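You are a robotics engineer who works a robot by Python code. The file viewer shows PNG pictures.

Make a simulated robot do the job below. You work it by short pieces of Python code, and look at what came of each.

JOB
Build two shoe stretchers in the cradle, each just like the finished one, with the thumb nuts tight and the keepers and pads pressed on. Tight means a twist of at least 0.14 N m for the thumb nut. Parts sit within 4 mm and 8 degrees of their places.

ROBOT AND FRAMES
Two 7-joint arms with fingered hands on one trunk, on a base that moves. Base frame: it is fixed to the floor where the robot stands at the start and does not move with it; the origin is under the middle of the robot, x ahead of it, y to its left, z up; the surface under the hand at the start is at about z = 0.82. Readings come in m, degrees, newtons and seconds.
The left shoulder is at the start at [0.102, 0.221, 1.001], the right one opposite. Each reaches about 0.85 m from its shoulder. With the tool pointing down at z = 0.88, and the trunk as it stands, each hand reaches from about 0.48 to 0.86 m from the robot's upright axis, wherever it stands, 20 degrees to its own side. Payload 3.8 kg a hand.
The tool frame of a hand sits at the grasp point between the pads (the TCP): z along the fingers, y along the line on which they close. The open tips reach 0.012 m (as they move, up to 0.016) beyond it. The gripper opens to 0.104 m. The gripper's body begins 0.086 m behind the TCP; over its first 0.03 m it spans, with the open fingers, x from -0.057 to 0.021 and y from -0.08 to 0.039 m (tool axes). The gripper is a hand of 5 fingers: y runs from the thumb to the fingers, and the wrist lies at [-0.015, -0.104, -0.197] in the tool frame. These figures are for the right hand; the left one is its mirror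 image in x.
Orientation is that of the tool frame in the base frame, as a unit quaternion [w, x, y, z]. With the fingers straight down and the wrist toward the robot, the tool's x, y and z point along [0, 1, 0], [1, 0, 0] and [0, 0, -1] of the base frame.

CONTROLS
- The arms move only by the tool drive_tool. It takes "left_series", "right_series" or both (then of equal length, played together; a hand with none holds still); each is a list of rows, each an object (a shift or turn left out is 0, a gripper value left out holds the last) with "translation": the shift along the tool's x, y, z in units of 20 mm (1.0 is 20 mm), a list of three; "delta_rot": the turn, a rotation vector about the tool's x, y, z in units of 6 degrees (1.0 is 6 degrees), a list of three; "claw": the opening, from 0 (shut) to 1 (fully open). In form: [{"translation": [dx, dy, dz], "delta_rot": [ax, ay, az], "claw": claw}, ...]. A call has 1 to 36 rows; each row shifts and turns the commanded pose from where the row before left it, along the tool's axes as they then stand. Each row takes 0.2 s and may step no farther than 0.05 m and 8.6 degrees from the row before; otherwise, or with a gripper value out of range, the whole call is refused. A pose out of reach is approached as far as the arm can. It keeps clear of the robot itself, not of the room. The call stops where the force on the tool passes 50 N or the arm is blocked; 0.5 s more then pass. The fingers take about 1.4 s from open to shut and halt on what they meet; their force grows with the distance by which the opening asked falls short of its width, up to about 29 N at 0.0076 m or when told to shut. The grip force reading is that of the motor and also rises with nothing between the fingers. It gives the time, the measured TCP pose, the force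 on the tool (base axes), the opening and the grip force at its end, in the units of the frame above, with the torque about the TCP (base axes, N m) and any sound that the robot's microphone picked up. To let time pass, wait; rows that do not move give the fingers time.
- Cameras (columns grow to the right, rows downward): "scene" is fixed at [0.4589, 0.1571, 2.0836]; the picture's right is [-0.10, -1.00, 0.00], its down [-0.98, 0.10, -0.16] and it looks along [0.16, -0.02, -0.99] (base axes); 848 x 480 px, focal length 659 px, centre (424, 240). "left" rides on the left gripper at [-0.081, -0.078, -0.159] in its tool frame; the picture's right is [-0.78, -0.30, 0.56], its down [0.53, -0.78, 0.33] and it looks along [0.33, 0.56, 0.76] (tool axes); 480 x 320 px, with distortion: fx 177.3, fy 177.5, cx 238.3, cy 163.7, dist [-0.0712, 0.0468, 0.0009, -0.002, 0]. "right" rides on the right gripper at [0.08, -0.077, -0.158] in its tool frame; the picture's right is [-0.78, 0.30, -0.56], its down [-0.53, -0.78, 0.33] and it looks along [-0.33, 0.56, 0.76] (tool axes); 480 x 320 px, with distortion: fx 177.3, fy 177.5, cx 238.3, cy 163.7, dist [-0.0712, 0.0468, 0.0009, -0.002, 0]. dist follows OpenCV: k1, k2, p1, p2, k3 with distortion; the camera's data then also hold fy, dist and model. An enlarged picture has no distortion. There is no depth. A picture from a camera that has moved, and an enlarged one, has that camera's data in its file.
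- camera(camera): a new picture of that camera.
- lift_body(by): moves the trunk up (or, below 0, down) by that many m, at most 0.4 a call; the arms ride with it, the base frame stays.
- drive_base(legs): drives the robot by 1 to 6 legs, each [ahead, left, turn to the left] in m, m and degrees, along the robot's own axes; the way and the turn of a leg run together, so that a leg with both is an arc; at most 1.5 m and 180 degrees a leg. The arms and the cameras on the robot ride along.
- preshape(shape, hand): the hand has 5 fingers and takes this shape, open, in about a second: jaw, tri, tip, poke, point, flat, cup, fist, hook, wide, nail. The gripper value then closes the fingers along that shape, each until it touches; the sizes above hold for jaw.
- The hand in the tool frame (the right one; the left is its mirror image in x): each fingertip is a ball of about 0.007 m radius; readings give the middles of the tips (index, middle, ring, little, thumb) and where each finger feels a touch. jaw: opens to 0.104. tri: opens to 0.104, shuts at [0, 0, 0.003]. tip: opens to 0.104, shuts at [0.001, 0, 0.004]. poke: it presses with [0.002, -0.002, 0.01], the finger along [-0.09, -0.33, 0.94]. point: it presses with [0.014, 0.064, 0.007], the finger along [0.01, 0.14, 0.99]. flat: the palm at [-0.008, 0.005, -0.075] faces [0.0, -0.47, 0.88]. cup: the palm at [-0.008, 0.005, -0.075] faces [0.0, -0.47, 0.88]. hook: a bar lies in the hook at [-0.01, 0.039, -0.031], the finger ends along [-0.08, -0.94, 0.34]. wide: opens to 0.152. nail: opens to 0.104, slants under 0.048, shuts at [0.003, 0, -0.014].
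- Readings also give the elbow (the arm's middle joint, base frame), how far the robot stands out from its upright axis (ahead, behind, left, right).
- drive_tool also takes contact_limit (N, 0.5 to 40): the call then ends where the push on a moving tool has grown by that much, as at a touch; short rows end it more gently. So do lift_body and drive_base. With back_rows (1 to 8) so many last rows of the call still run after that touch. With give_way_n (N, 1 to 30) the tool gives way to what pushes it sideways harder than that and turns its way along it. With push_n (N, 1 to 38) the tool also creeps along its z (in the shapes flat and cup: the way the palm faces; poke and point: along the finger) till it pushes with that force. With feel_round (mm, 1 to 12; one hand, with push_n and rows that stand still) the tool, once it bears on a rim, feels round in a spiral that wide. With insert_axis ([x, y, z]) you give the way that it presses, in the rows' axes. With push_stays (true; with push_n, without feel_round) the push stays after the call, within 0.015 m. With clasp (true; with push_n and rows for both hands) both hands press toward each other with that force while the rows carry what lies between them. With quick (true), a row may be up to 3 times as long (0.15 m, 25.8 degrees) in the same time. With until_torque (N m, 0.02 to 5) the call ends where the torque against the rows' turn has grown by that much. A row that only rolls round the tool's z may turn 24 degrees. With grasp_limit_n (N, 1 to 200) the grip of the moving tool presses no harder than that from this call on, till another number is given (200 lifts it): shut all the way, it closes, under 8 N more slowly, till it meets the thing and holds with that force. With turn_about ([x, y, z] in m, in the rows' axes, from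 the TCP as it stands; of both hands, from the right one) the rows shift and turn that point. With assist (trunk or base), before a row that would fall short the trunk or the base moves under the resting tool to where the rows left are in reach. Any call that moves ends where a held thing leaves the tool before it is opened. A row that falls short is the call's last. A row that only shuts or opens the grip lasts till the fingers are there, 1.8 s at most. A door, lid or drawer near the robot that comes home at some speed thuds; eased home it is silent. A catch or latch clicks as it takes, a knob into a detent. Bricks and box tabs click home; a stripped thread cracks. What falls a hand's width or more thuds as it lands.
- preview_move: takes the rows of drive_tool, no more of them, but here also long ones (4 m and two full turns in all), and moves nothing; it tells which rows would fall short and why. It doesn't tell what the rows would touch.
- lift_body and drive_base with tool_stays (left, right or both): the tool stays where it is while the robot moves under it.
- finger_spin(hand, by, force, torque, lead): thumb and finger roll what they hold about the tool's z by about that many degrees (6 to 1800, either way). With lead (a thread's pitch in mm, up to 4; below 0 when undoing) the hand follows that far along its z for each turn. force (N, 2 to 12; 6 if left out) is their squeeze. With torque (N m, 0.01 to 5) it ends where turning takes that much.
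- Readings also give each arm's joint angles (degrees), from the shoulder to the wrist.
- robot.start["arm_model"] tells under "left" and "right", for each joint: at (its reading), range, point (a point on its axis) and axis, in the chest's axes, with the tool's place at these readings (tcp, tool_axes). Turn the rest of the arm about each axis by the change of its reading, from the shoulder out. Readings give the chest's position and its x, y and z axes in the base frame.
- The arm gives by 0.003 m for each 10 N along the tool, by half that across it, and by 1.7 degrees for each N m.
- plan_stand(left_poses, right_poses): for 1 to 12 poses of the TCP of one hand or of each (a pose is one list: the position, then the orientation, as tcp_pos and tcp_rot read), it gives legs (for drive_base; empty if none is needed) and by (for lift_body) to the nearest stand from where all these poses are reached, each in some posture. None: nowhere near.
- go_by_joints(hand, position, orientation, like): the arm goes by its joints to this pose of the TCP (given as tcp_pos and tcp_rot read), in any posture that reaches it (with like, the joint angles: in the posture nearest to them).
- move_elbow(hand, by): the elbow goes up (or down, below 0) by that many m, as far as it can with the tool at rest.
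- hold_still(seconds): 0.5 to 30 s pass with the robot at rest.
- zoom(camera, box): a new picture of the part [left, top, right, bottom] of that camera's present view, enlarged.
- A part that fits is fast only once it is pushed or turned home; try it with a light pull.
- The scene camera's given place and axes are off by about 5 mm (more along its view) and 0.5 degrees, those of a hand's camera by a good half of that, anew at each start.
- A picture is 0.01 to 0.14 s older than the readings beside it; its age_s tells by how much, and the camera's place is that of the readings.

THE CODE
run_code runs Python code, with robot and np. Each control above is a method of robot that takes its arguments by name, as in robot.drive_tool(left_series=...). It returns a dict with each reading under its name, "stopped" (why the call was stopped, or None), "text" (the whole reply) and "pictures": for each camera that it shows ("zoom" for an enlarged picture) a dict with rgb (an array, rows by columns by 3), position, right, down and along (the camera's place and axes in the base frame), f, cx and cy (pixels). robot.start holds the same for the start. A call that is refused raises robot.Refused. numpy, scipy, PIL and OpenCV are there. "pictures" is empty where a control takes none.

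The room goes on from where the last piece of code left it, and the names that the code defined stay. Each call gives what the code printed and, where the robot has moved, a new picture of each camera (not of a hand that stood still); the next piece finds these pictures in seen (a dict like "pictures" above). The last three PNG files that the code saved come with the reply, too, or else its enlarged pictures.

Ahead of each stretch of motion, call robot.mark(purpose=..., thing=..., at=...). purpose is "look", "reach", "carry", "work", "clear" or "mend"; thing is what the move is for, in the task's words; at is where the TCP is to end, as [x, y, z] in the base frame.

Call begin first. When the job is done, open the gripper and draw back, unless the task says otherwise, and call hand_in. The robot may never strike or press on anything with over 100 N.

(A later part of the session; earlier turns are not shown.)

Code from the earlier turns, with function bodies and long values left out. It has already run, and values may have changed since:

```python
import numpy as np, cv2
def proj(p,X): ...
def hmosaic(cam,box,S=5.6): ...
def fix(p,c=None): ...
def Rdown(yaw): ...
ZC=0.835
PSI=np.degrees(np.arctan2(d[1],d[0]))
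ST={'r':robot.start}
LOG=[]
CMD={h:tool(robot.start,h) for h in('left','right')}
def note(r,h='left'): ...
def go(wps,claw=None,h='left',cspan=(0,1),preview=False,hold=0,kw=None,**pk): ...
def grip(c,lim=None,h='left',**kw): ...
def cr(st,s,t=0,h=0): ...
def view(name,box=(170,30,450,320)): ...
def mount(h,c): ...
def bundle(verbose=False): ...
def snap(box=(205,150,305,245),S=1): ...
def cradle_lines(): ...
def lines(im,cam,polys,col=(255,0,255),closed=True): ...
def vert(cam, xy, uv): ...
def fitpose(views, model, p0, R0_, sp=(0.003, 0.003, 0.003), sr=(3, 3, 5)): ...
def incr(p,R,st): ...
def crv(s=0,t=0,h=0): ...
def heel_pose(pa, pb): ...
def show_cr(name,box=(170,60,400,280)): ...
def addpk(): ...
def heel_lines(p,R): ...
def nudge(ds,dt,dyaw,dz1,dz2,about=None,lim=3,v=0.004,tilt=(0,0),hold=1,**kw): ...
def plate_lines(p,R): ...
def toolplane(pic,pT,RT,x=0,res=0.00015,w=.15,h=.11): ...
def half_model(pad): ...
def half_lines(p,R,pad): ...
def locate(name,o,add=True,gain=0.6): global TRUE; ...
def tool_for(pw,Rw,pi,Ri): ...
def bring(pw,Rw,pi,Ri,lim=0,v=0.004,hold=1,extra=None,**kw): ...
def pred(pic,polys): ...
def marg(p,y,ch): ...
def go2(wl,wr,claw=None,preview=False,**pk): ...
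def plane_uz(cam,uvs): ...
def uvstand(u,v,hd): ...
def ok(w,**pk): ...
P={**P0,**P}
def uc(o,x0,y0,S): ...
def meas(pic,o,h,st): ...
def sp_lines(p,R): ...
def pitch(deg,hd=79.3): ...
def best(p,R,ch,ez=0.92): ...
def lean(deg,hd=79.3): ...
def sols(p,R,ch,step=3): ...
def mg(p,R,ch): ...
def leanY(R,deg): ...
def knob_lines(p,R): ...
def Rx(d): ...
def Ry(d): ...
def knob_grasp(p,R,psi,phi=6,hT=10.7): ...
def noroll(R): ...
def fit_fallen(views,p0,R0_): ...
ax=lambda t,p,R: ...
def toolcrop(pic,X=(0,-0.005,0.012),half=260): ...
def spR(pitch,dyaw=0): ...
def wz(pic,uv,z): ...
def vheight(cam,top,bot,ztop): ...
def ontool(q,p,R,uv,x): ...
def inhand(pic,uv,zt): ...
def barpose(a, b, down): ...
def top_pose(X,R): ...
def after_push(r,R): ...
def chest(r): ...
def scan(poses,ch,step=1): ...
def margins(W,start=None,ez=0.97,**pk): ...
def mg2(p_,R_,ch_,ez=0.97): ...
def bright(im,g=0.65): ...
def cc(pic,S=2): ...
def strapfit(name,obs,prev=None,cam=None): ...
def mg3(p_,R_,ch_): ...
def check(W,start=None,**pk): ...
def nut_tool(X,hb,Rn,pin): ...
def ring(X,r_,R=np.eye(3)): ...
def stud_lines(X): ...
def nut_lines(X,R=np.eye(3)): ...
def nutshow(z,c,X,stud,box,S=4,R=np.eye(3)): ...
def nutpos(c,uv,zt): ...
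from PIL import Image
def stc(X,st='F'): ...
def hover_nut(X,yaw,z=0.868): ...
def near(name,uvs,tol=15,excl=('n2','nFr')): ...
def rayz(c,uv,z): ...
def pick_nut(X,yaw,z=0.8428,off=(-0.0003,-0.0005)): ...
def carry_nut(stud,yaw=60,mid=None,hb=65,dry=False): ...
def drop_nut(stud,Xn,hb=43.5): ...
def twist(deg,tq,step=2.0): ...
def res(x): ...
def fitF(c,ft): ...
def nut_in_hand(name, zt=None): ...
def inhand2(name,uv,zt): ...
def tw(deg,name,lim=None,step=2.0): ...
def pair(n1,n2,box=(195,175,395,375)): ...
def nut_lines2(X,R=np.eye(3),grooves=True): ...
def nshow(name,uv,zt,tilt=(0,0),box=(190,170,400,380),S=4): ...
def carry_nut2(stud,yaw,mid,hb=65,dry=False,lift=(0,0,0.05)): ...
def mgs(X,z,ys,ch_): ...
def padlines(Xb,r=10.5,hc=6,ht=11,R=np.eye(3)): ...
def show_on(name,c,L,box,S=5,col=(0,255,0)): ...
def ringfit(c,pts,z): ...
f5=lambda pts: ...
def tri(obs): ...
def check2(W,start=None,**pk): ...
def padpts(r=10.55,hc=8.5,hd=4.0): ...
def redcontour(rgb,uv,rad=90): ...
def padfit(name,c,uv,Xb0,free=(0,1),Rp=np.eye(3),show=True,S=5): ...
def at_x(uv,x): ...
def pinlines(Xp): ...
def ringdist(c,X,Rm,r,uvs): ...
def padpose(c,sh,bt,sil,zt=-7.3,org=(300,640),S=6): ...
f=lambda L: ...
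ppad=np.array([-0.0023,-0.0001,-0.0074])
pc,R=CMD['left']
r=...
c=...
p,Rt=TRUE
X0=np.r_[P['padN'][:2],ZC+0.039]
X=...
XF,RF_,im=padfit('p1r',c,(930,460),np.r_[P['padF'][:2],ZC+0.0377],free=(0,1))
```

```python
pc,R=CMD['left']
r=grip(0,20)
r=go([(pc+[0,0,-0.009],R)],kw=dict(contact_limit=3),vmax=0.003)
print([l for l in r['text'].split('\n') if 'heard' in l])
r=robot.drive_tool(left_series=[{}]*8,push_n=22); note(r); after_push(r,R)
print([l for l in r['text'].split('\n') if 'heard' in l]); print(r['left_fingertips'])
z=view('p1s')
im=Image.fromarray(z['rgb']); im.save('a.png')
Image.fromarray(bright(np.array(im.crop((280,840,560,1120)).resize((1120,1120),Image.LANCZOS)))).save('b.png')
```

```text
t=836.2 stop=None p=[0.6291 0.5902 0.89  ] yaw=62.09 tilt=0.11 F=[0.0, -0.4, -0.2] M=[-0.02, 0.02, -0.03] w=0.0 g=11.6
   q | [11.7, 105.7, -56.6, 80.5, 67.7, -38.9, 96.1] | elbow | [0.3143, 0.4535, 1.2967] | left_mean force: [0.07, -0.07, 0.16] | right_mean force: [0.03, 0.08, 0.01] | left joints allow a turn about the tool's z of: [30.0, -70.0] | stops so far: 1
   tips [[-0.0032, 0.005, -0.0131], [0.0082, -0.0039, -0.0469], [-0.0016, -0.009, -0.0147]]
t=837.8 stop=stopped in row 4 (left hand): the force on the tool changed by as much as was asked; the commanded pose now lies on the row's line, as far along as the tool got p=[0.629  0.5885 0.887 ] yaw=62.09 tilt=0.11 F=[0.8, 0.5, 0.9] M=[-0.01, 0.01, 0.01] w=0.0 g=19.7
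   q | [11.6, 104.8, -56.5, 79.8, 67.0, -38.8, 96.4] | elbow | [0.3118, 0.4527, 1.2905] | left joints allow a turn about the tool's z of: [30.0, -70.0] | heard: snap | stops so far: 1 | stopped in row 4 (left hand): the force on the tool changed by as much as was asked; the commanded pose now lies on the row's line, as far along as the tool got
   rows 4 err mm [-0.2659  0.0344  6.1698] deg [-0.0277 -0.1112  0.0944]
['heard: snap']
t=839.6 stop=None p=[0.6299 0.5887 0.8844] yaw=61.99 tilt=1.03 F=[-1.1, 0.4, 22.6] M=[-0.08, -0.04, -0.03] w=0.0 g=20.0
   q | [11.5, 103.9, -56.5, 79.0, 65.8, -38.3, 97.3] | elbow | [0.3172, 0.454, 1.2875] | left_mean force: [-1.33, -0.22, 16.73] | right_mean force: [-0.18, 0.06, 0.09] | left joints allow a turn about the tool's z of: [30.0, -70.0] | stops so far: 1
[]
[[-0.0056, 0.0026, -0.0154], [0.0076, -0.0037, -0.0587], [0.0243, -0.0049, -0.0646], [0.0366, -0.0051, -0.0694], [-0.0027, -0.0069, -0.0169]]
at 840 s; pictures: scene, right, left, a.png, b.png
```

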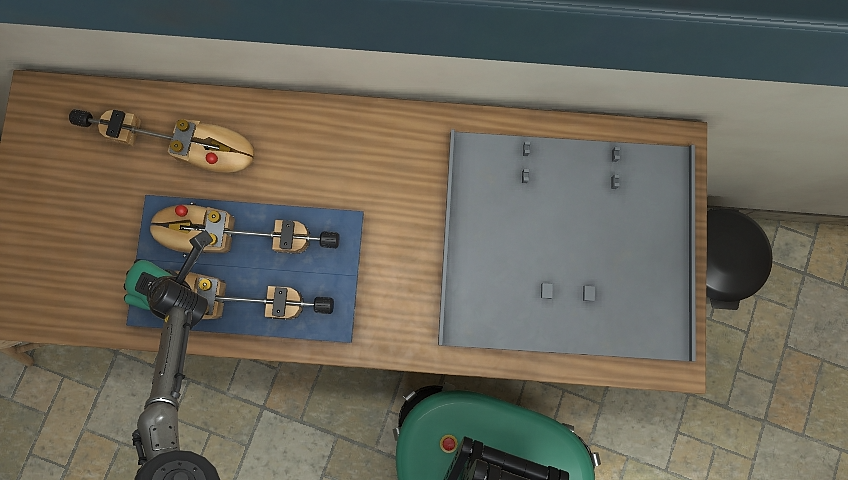

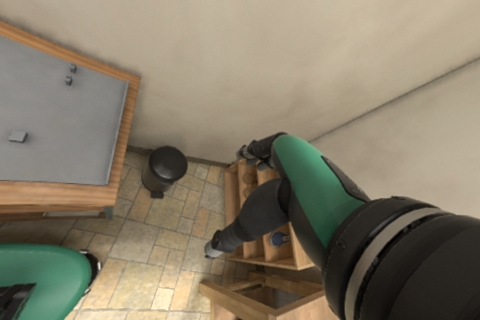

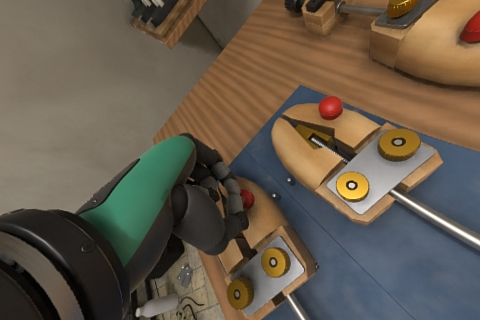

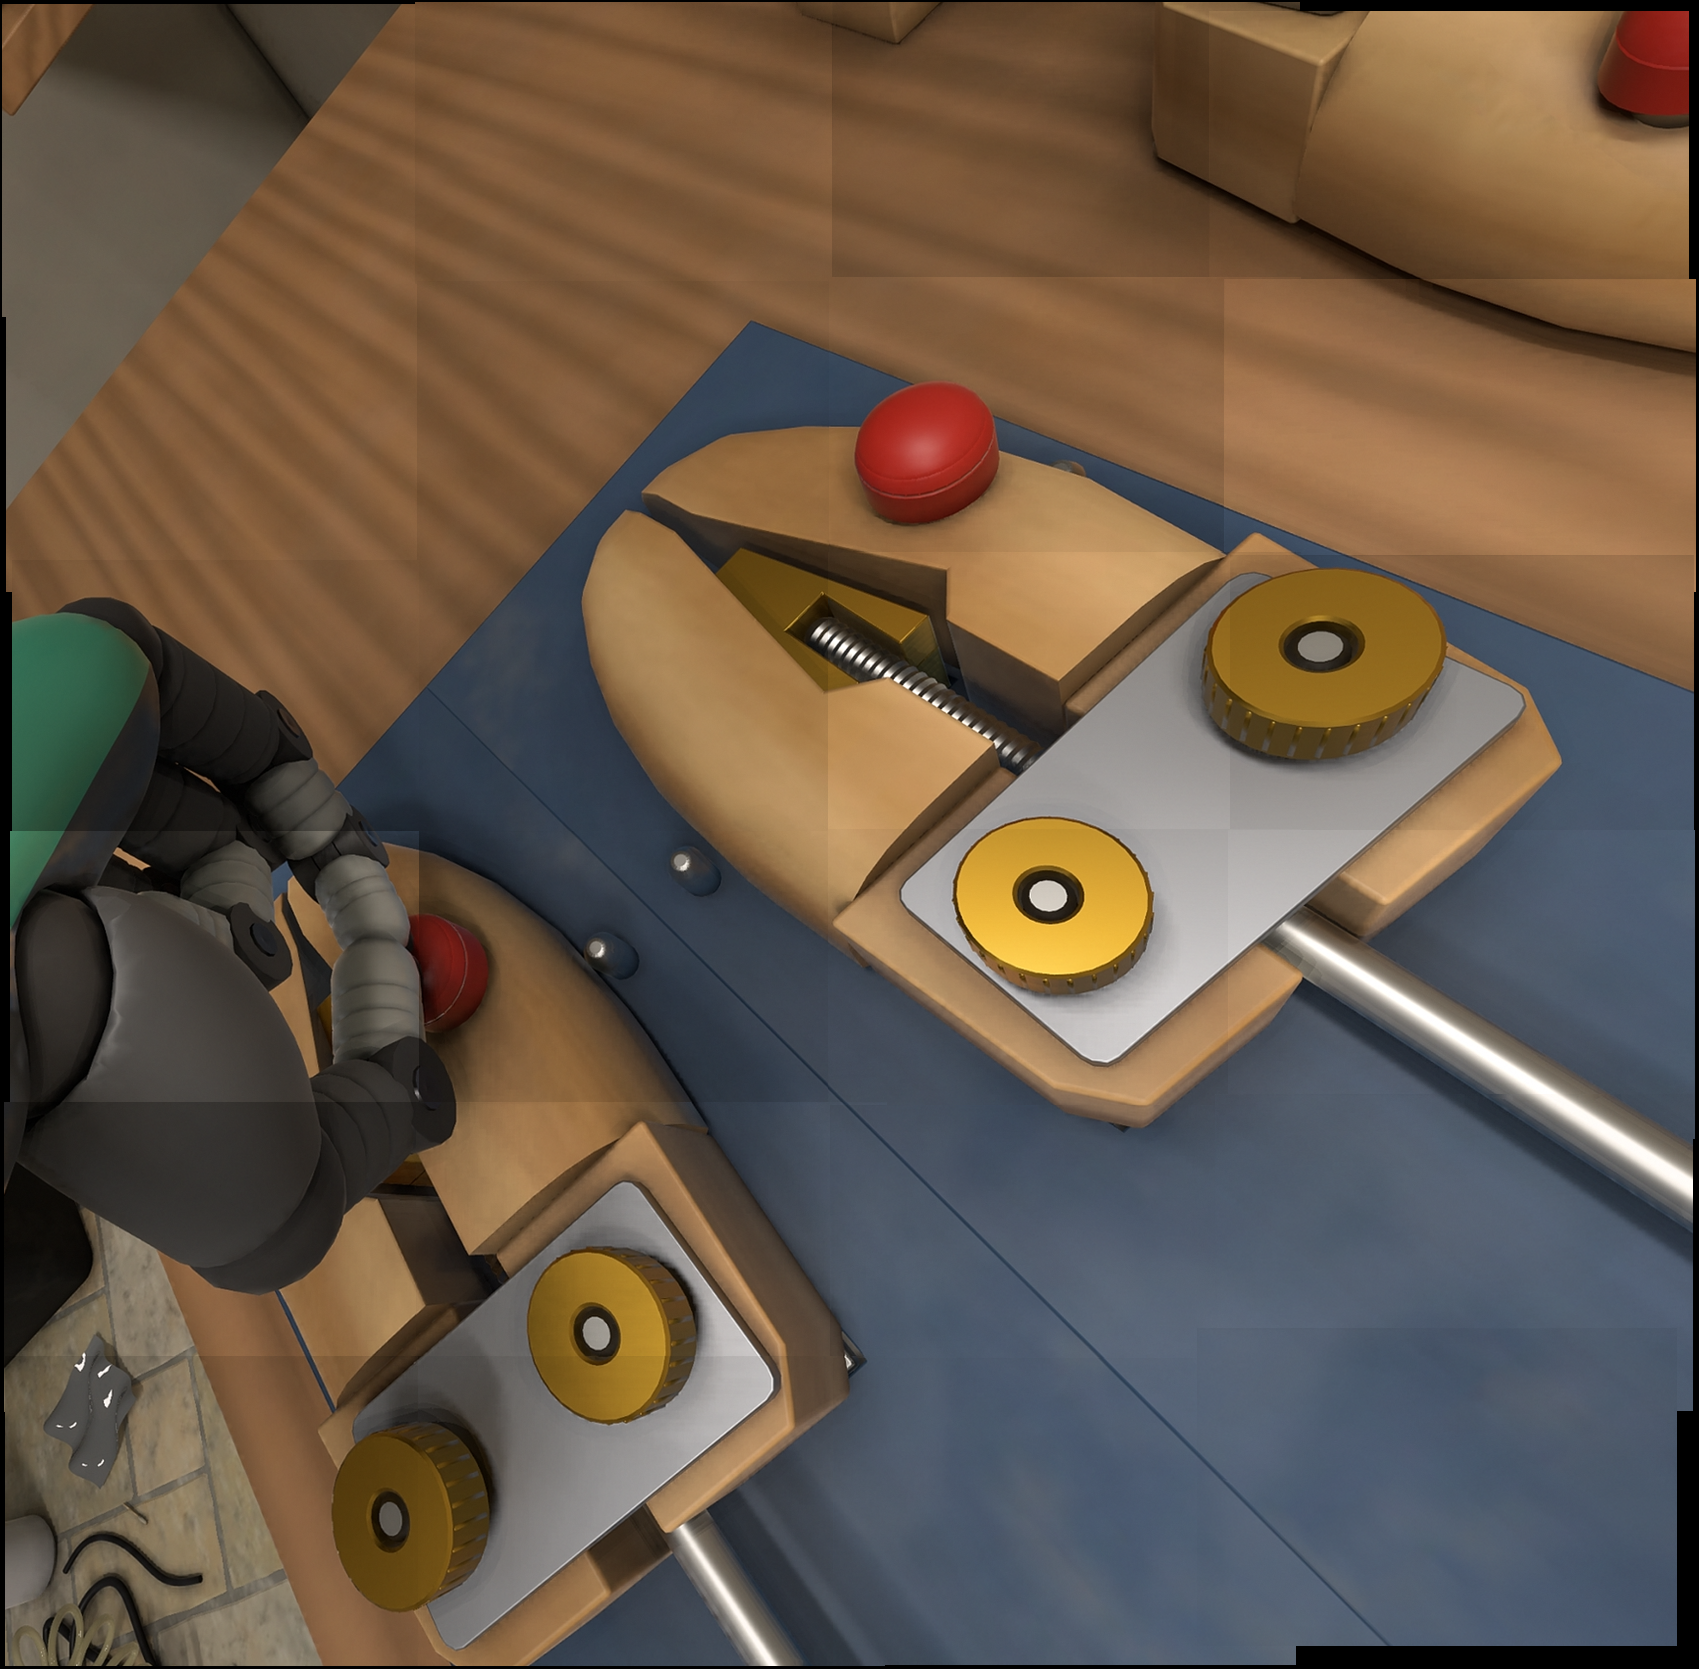

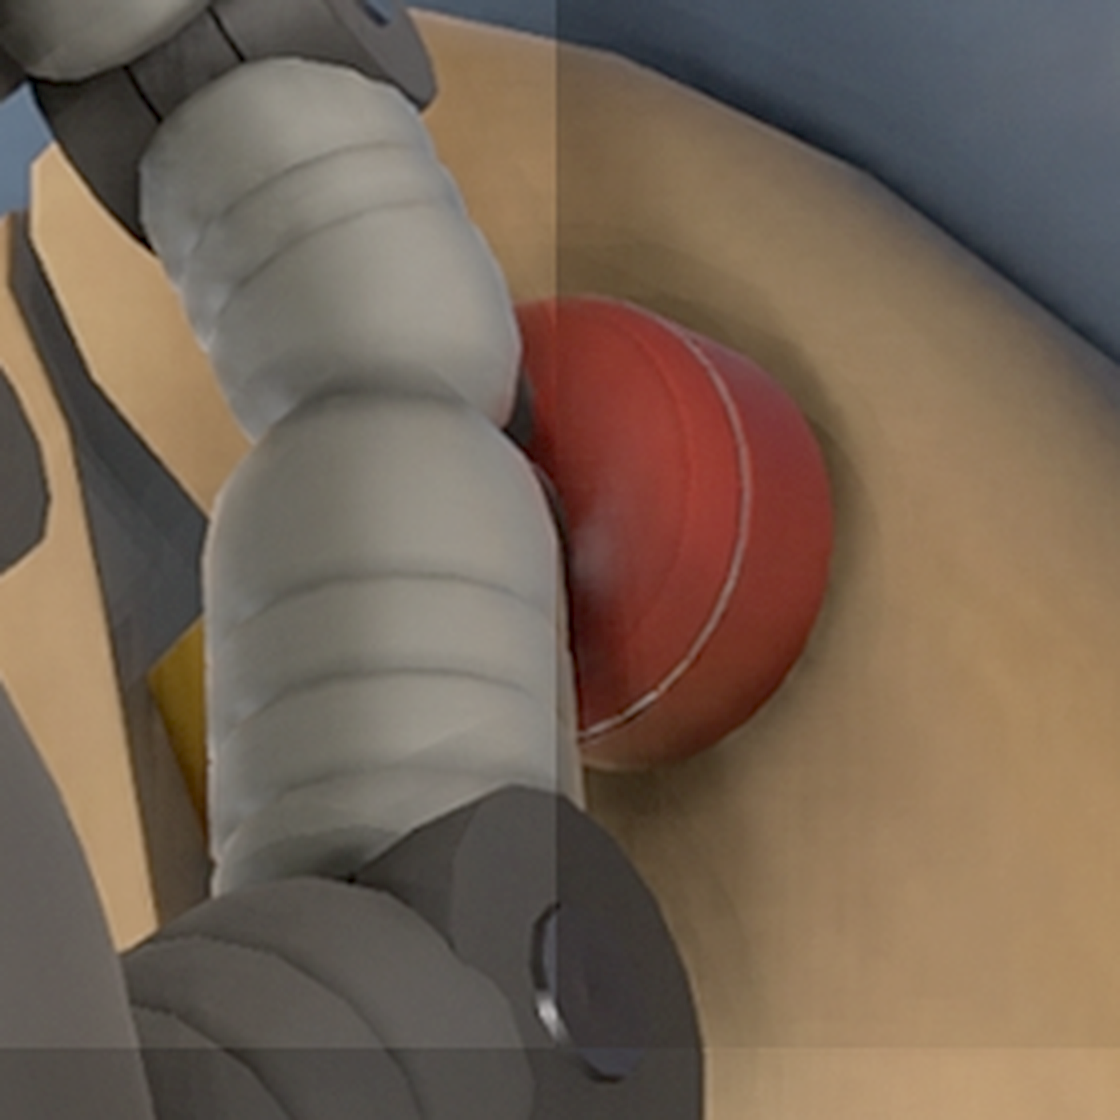

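```python
pc,R=CMD['left']; ch=chest(ST['r'])
pe=np.array([0.45,0.52,1.03])
W=[(np.array([pc[0],pc[1],0.97]),R),(pe,Rdown(35))]
m=check2(W,vmax=0.04,acc=0.014)
good=ok(W,vmax=0.04,acc=0.014)
if good and m>=8:
    robot.mark(purpose='clear',thing='pad',at=[float(v) for v in pe])
    r=go(W,claw=1.0,cspan=(0.3,1.0),hold=2,vmax=0.04,acc=0.014,kw=dict(grasp_limit_n=200))
    z=view('fin',(170,10,470,320))
    Image.fromarray(z['rgb']).save('a.png')
```

```text
margins [46, 43, 40, 35, 27, 18, 10, 2, -1, -1]
10 rows: left hand would fall short: row 9, 10 (row 9: joint 2 at its end (1 is at the shoulder); short by 0.018 m and 2.0 degrees; another posture of the arm reaches the last pose; with assist the robot looks for a place from which the rows are in reach)
at 840 s; pictures: scene
```

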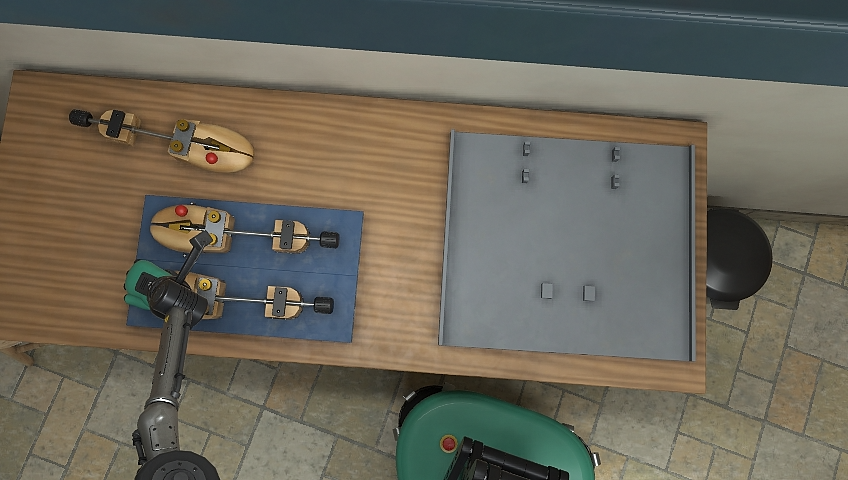

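```python
for pe,yw in (((0.45,0.64,1.01),55),((0.44,0.68,1.01),55),((0.44,0.62,1.0),45),((0.44,0.62,1.0),62),((0.44,0.68,1.02),40)):
    W=[(np.array([pc[0],pc[1],0.97]),R),(np.array(pe),Rdown(yw))]
    print(pe,yw); check2(W,vmax=0.04,acc=0.014); ok(W,vmax=0.04,acc=0.014)
```

```text
(0.45, 0.64, 1.01) 55
margins [46, 44, 40, 36, 29, 22, 15, 9, 6, 4]
10 rows: every row is in reach
(0.44, 0.68, 1.01) 55
margins [46, 43, 40, 35, 28, 21, 15, 10, 7, 6]
10 rows: every row is in reach
(0.44, 0.62, 1.0) 45
margins [46, 43, 40, 35, 28, 20, 13, 7, 2, 1]
10 rows: every row is in reach
(0.44, 0.62, 1.0) 62
margins [46, 43, 40, 36, 29, 22, 15, 9, 5, 3]
10 rows: every row is in reach
(0.44, 0.68, 1.02) 40
margins [46, 44, 41, 37, 30, 24, 17, 12, 8, 5, 4]
11 rows: every row is in reach
at 840 s; pictures: scene
```

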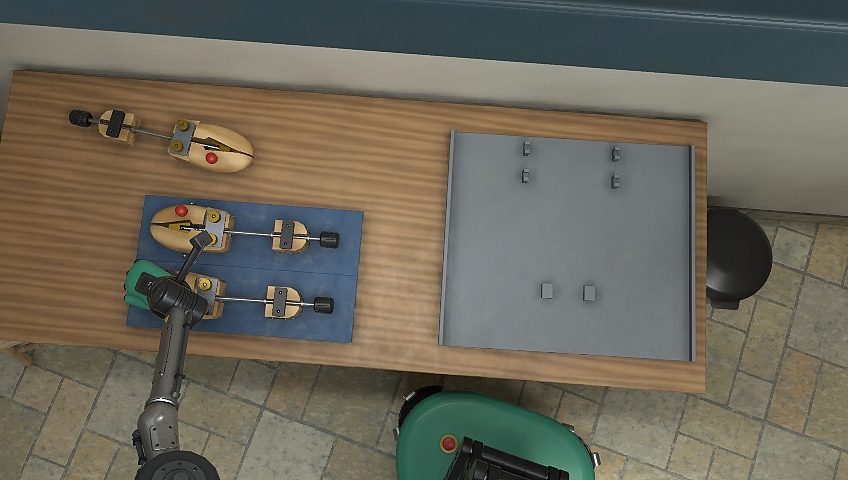

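```python
pe=np.array([0.485,0.68,1.0])
W=[(np.array([pc[0],pc[1],0.96]),R),(pe,Rdown(45))]
m=check2(W,vmax=0.04,acc=0.014)
good=ok(W,vmax=0.04,acc=0.014)
if good and m>=8:
    robot.mark(purpose='clear',thing='pad',at=[float(v) for v in pe])
    r=go(W,claw=1.0,cspan=(0.3,1.0),hold=2,vmax=0.04,acc=0.014,kw=dict(grasp_limit_n=200))
    z=view('fin',(200,10,470,320))
    Image.fromarray(z['rgb']).save('a.png')
    s=robot.zoom(camera='scene',box=[55,90,385,350])
    Image.fromarray(s['pictures']['zoom']['rgb']).save('b.png'); print(s['pictures']['zoom']['rgb'].shape)
```

```text
margins [46, 43, 40, 34, 28, 22, 17, 14, 13]
9 rows: every row is in reach
t=842.4 stop=None p=[0.4838 0.6802 0.9921] yaw=45.23 tilt=0.58 F=[0.1, -0.4, 0.1] M=[0.02, 0.0, -0.01] w=0.0997 g=0.1
   q | [39.9, 133.5, -92.5, 92.6, 103.3, -16.0, 38.4] | elbow | [0.1842, 0.4533, 1.3813] | left_mean force: [-0.08, 0.13, -0.12] | right_mean force: [0.02, -0.01, -0.25] | left joints allow a turn about the tool's z of: [0.0, 0.0] | stops so far: 1
   rows 11 err mm [-1.2  0.2 -7.9] deg [ 0.4853 -0.325   0.2273]
(480, 848, 3)
at 842 s; pictures: scene, right, left, a.png, b.png
```

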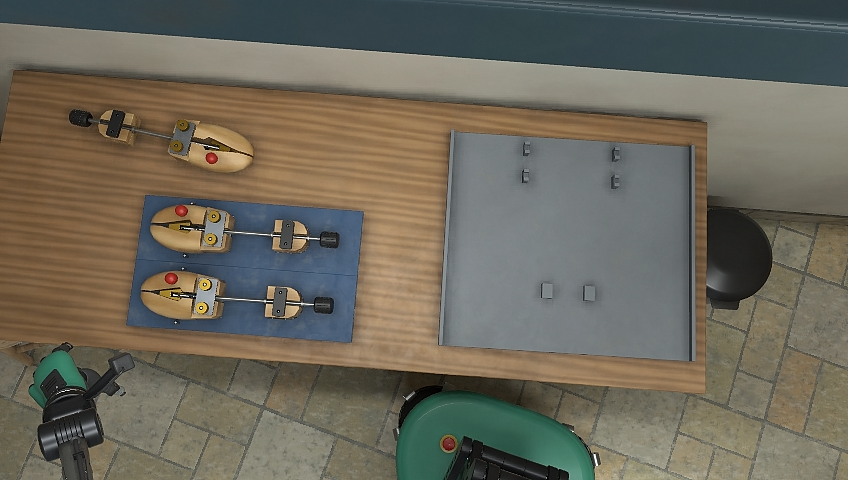

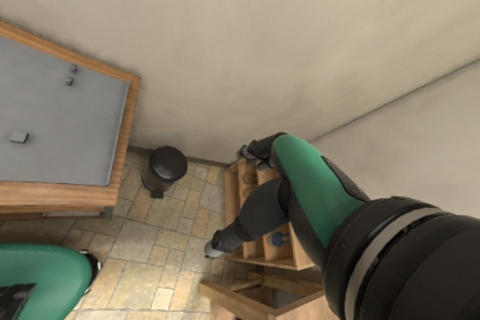

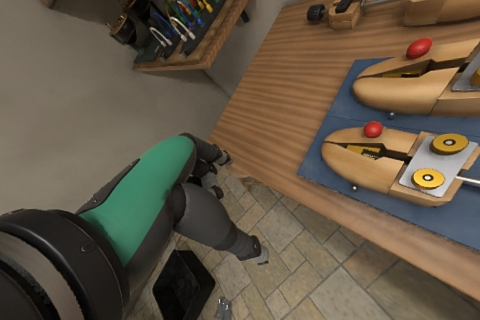

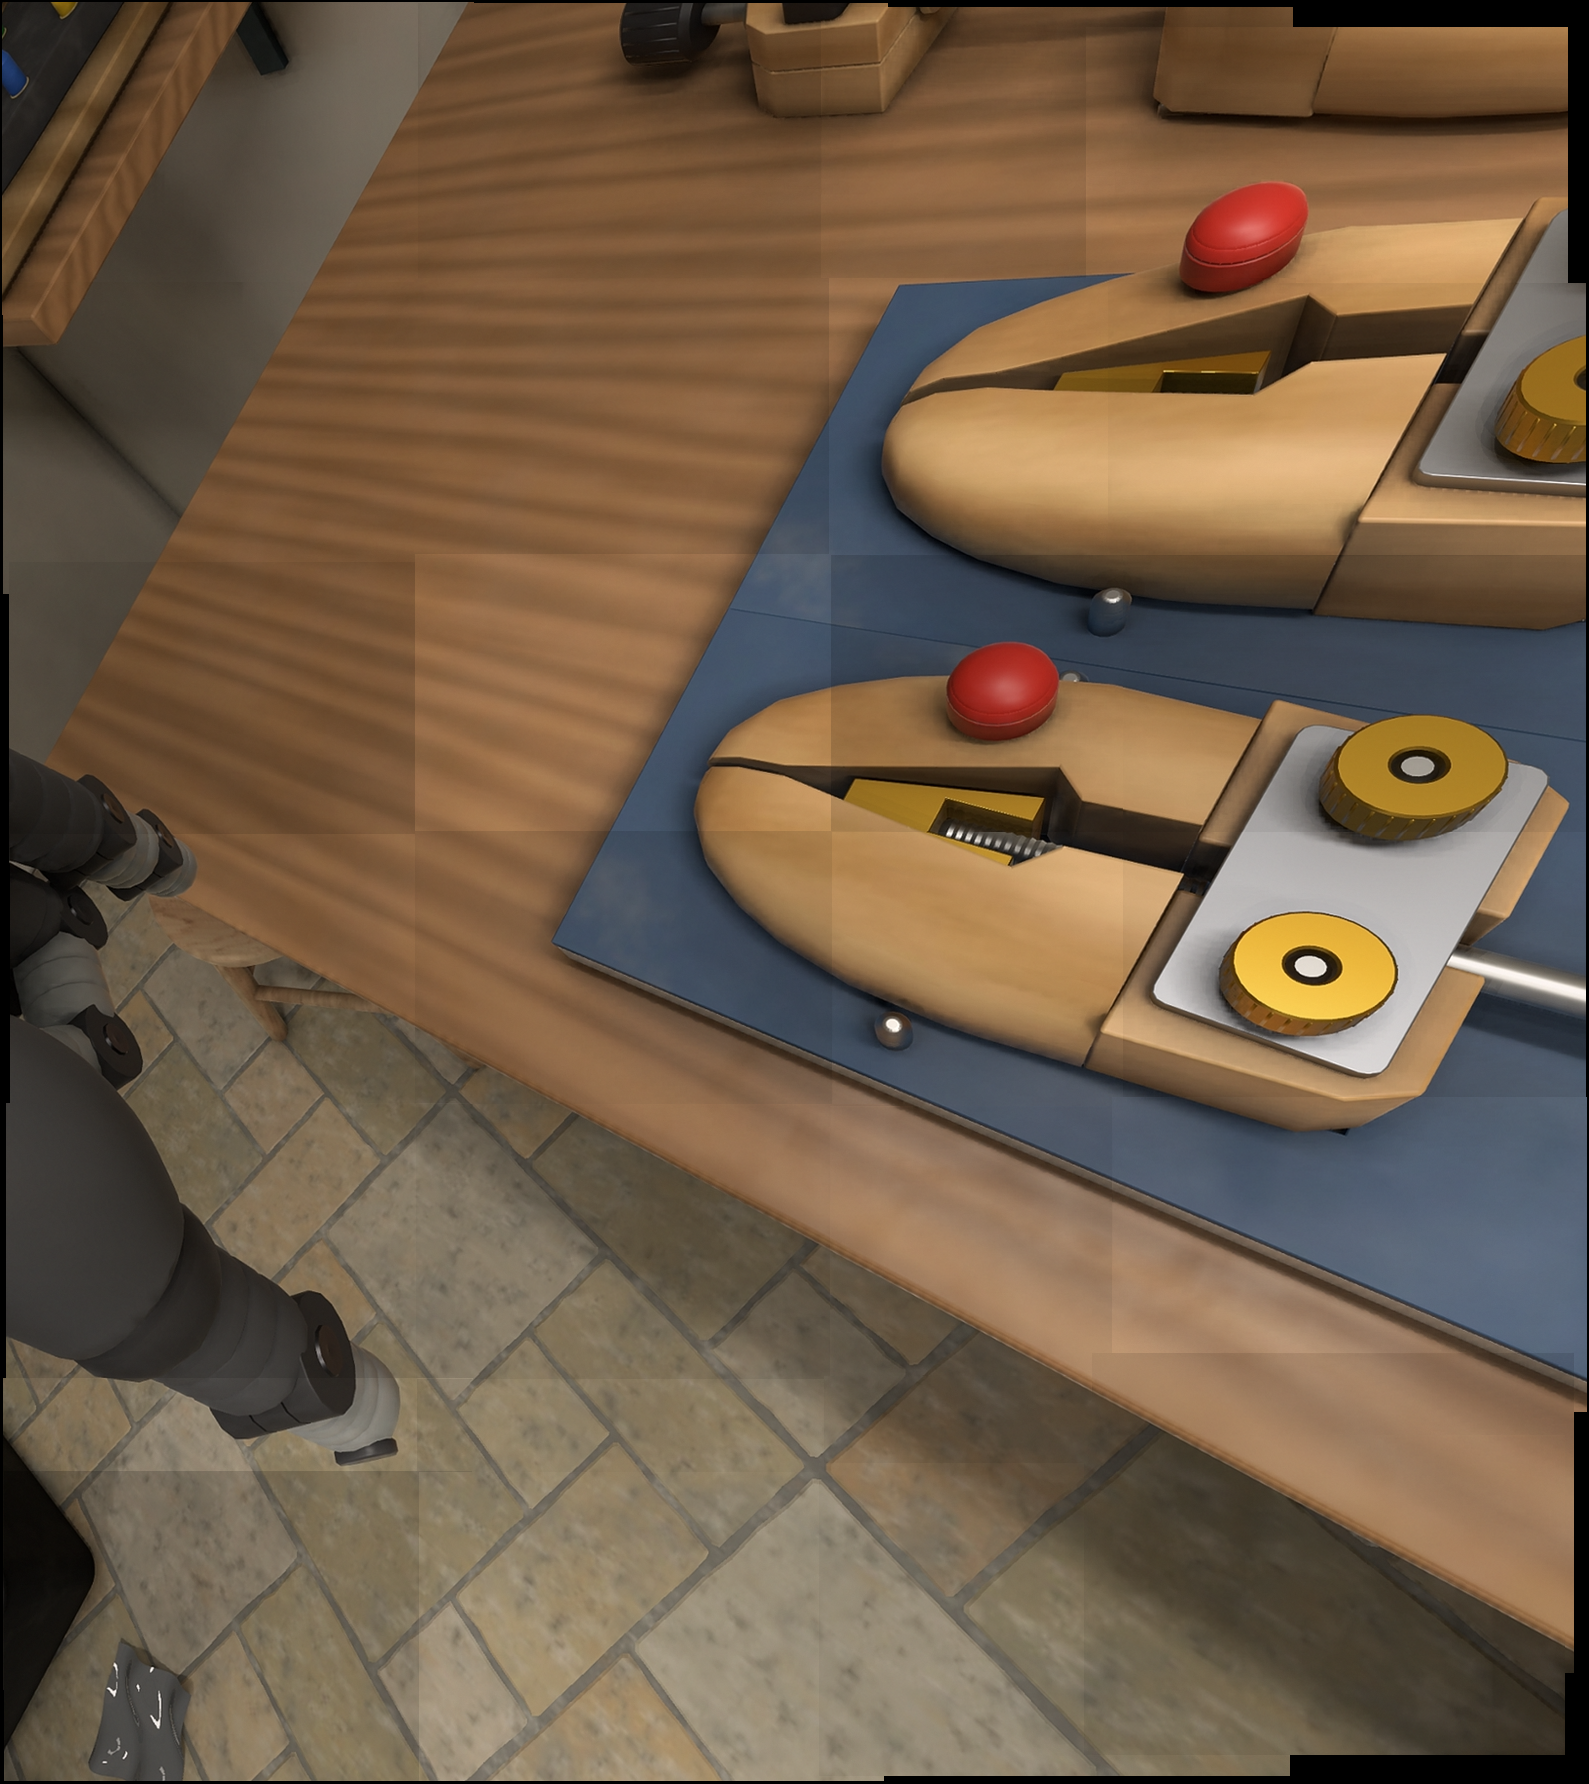

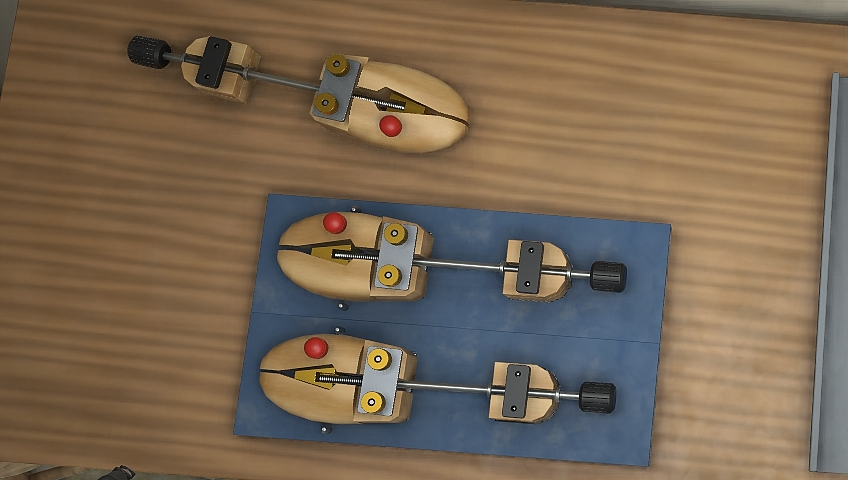

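```python
z=hmosaic('scene',(55,90,385,350))
cS=fix(z)
def rect(o,ang_,h=0.045,z0=ZC):
    e1=np.array([np.cos(np.radians(ang_)),np.sin(np.radians(ang_)),0]); e2=np.array([-e1[1],e1[0],0])
    s=np.arange(130,-290,-0.25); t=np.arange(-62,62,0.25)
    S_,T_=np.meshgrid(s,t); X=np.r_[o[:2],z0+h]+S_[...,None]*e1/1000+T_[...,None]*e2/1000
    U=proj(cS,X.reshape(-1,3)).reshape(*S_.shape,2).astype(np.float32)
    return cv2.remap(z['rgb'],U[...,0],U[...,1],cv2.INTER_CUBIC)
m1,m2=P['mn1'],P['mn2']; print(m1,m2)
om=(m1+m2)/2; d=m1-m2; am=np.degrees(np.arctan2(d[1],d[0]))
cands=[am+90,am-90]; am=[a for a in cands if np.sin(np.radians(a))<0][0]; print(am)
ims=[rect(om,am,z0=om[2]-0.058),rect(cr('F',0,0,0),PSI),rect(cr('N',0,0,0),PSI)]
Image.fromarray(bright(np.vstack(ims),0.8)).save('a.png')
```

```text
[0.9215 0.5508 0.8815] [0.8814 0.5644 0.8821]
-108.74827660210727
at 842 s; pictures: a.png
```

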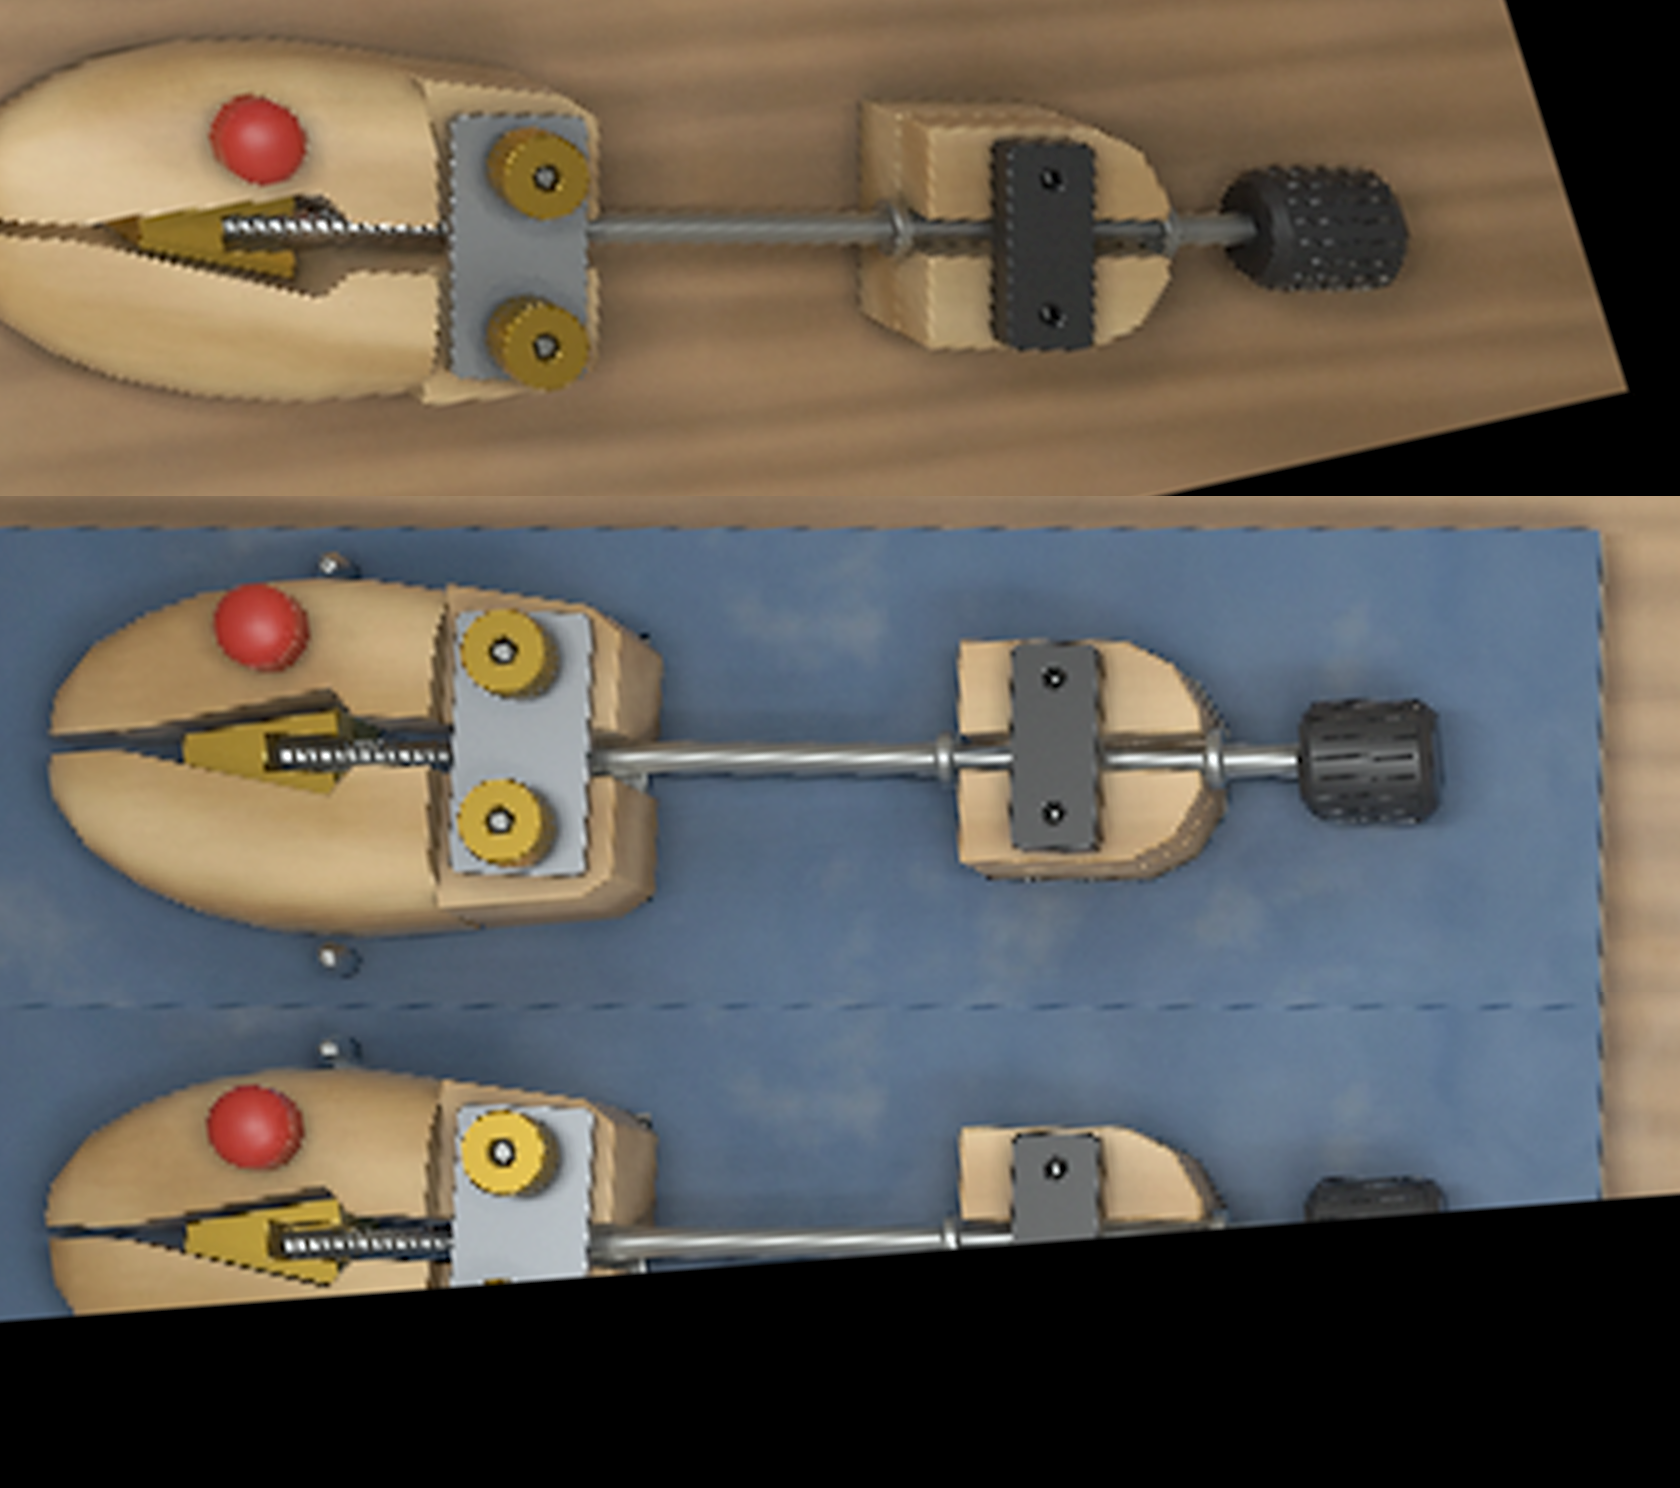

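```python
tiles=[]
for x0 in (50,160,270):
    for y0 in (90,150,210,270):
        tiles.append(robot.zoom(camera='scene',box=[x0,y0,x0+141,y0+80])['pictures']['zoom'])
def rect2(o,ang_,zz):
    e1=np.array([np.cos(np.radians(ang_)),np.sin(np.radians(ang_)),0]); e2=np.array([-e1[1],e1[0],0])
    s=np.arange(140,-260,-0.25); t=np.arange(-62,62,0.25)
    S_,T_=np.meshgrid(s,t); X=np.r_[o[:2],zz]+S_[...,None]*e1/1000+T_[...,None]*e2/1000
    out=np.zeros(S_.shape+(3,),np.uint8); best=np.full(S_.shape,-1e9)
    for tl in tiles:
        q=dict(tl); q['cam']='scene'; q=fix(q)
        U=proj(q,X.reshape(-1,3)).reshape(*S_.shape,2).astype(np.float32); H,W_=tl['rgb'].shape[:2]
        sc=np.minimum(np.minimum(U[...,0],W_-U[...,0]),np.minimum(U[...,1],H-U[...,1])); k=(sc>best)&(sc>0)
        out[k]=cv2.remap(tl['rgb'],U[...,0],U[...,1],cv2.INTER_CUBIC)[k]; best=np.maximum(best,sc)
    for v in range(120,-260,-20): cv2.line(out,((140-v)*4,0),((140-v)*4,14),(255,255,0),1)
    return out
for hh,fn in ((0.022,'a.png'),(0.050,'b.png')):
    ims=[rect2(om,am,om[2]-0.058+hh),rect2(cr('F',0,0,0),PSI,ZC+hh),rect2(cr('N',0,0,0),PSI,ZC+hh)]
    Image.fromarray(bright(np.vstack(ims),0.8)).save(fn)
```

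```text
at 842 s; pictures: a.png, b.png
```

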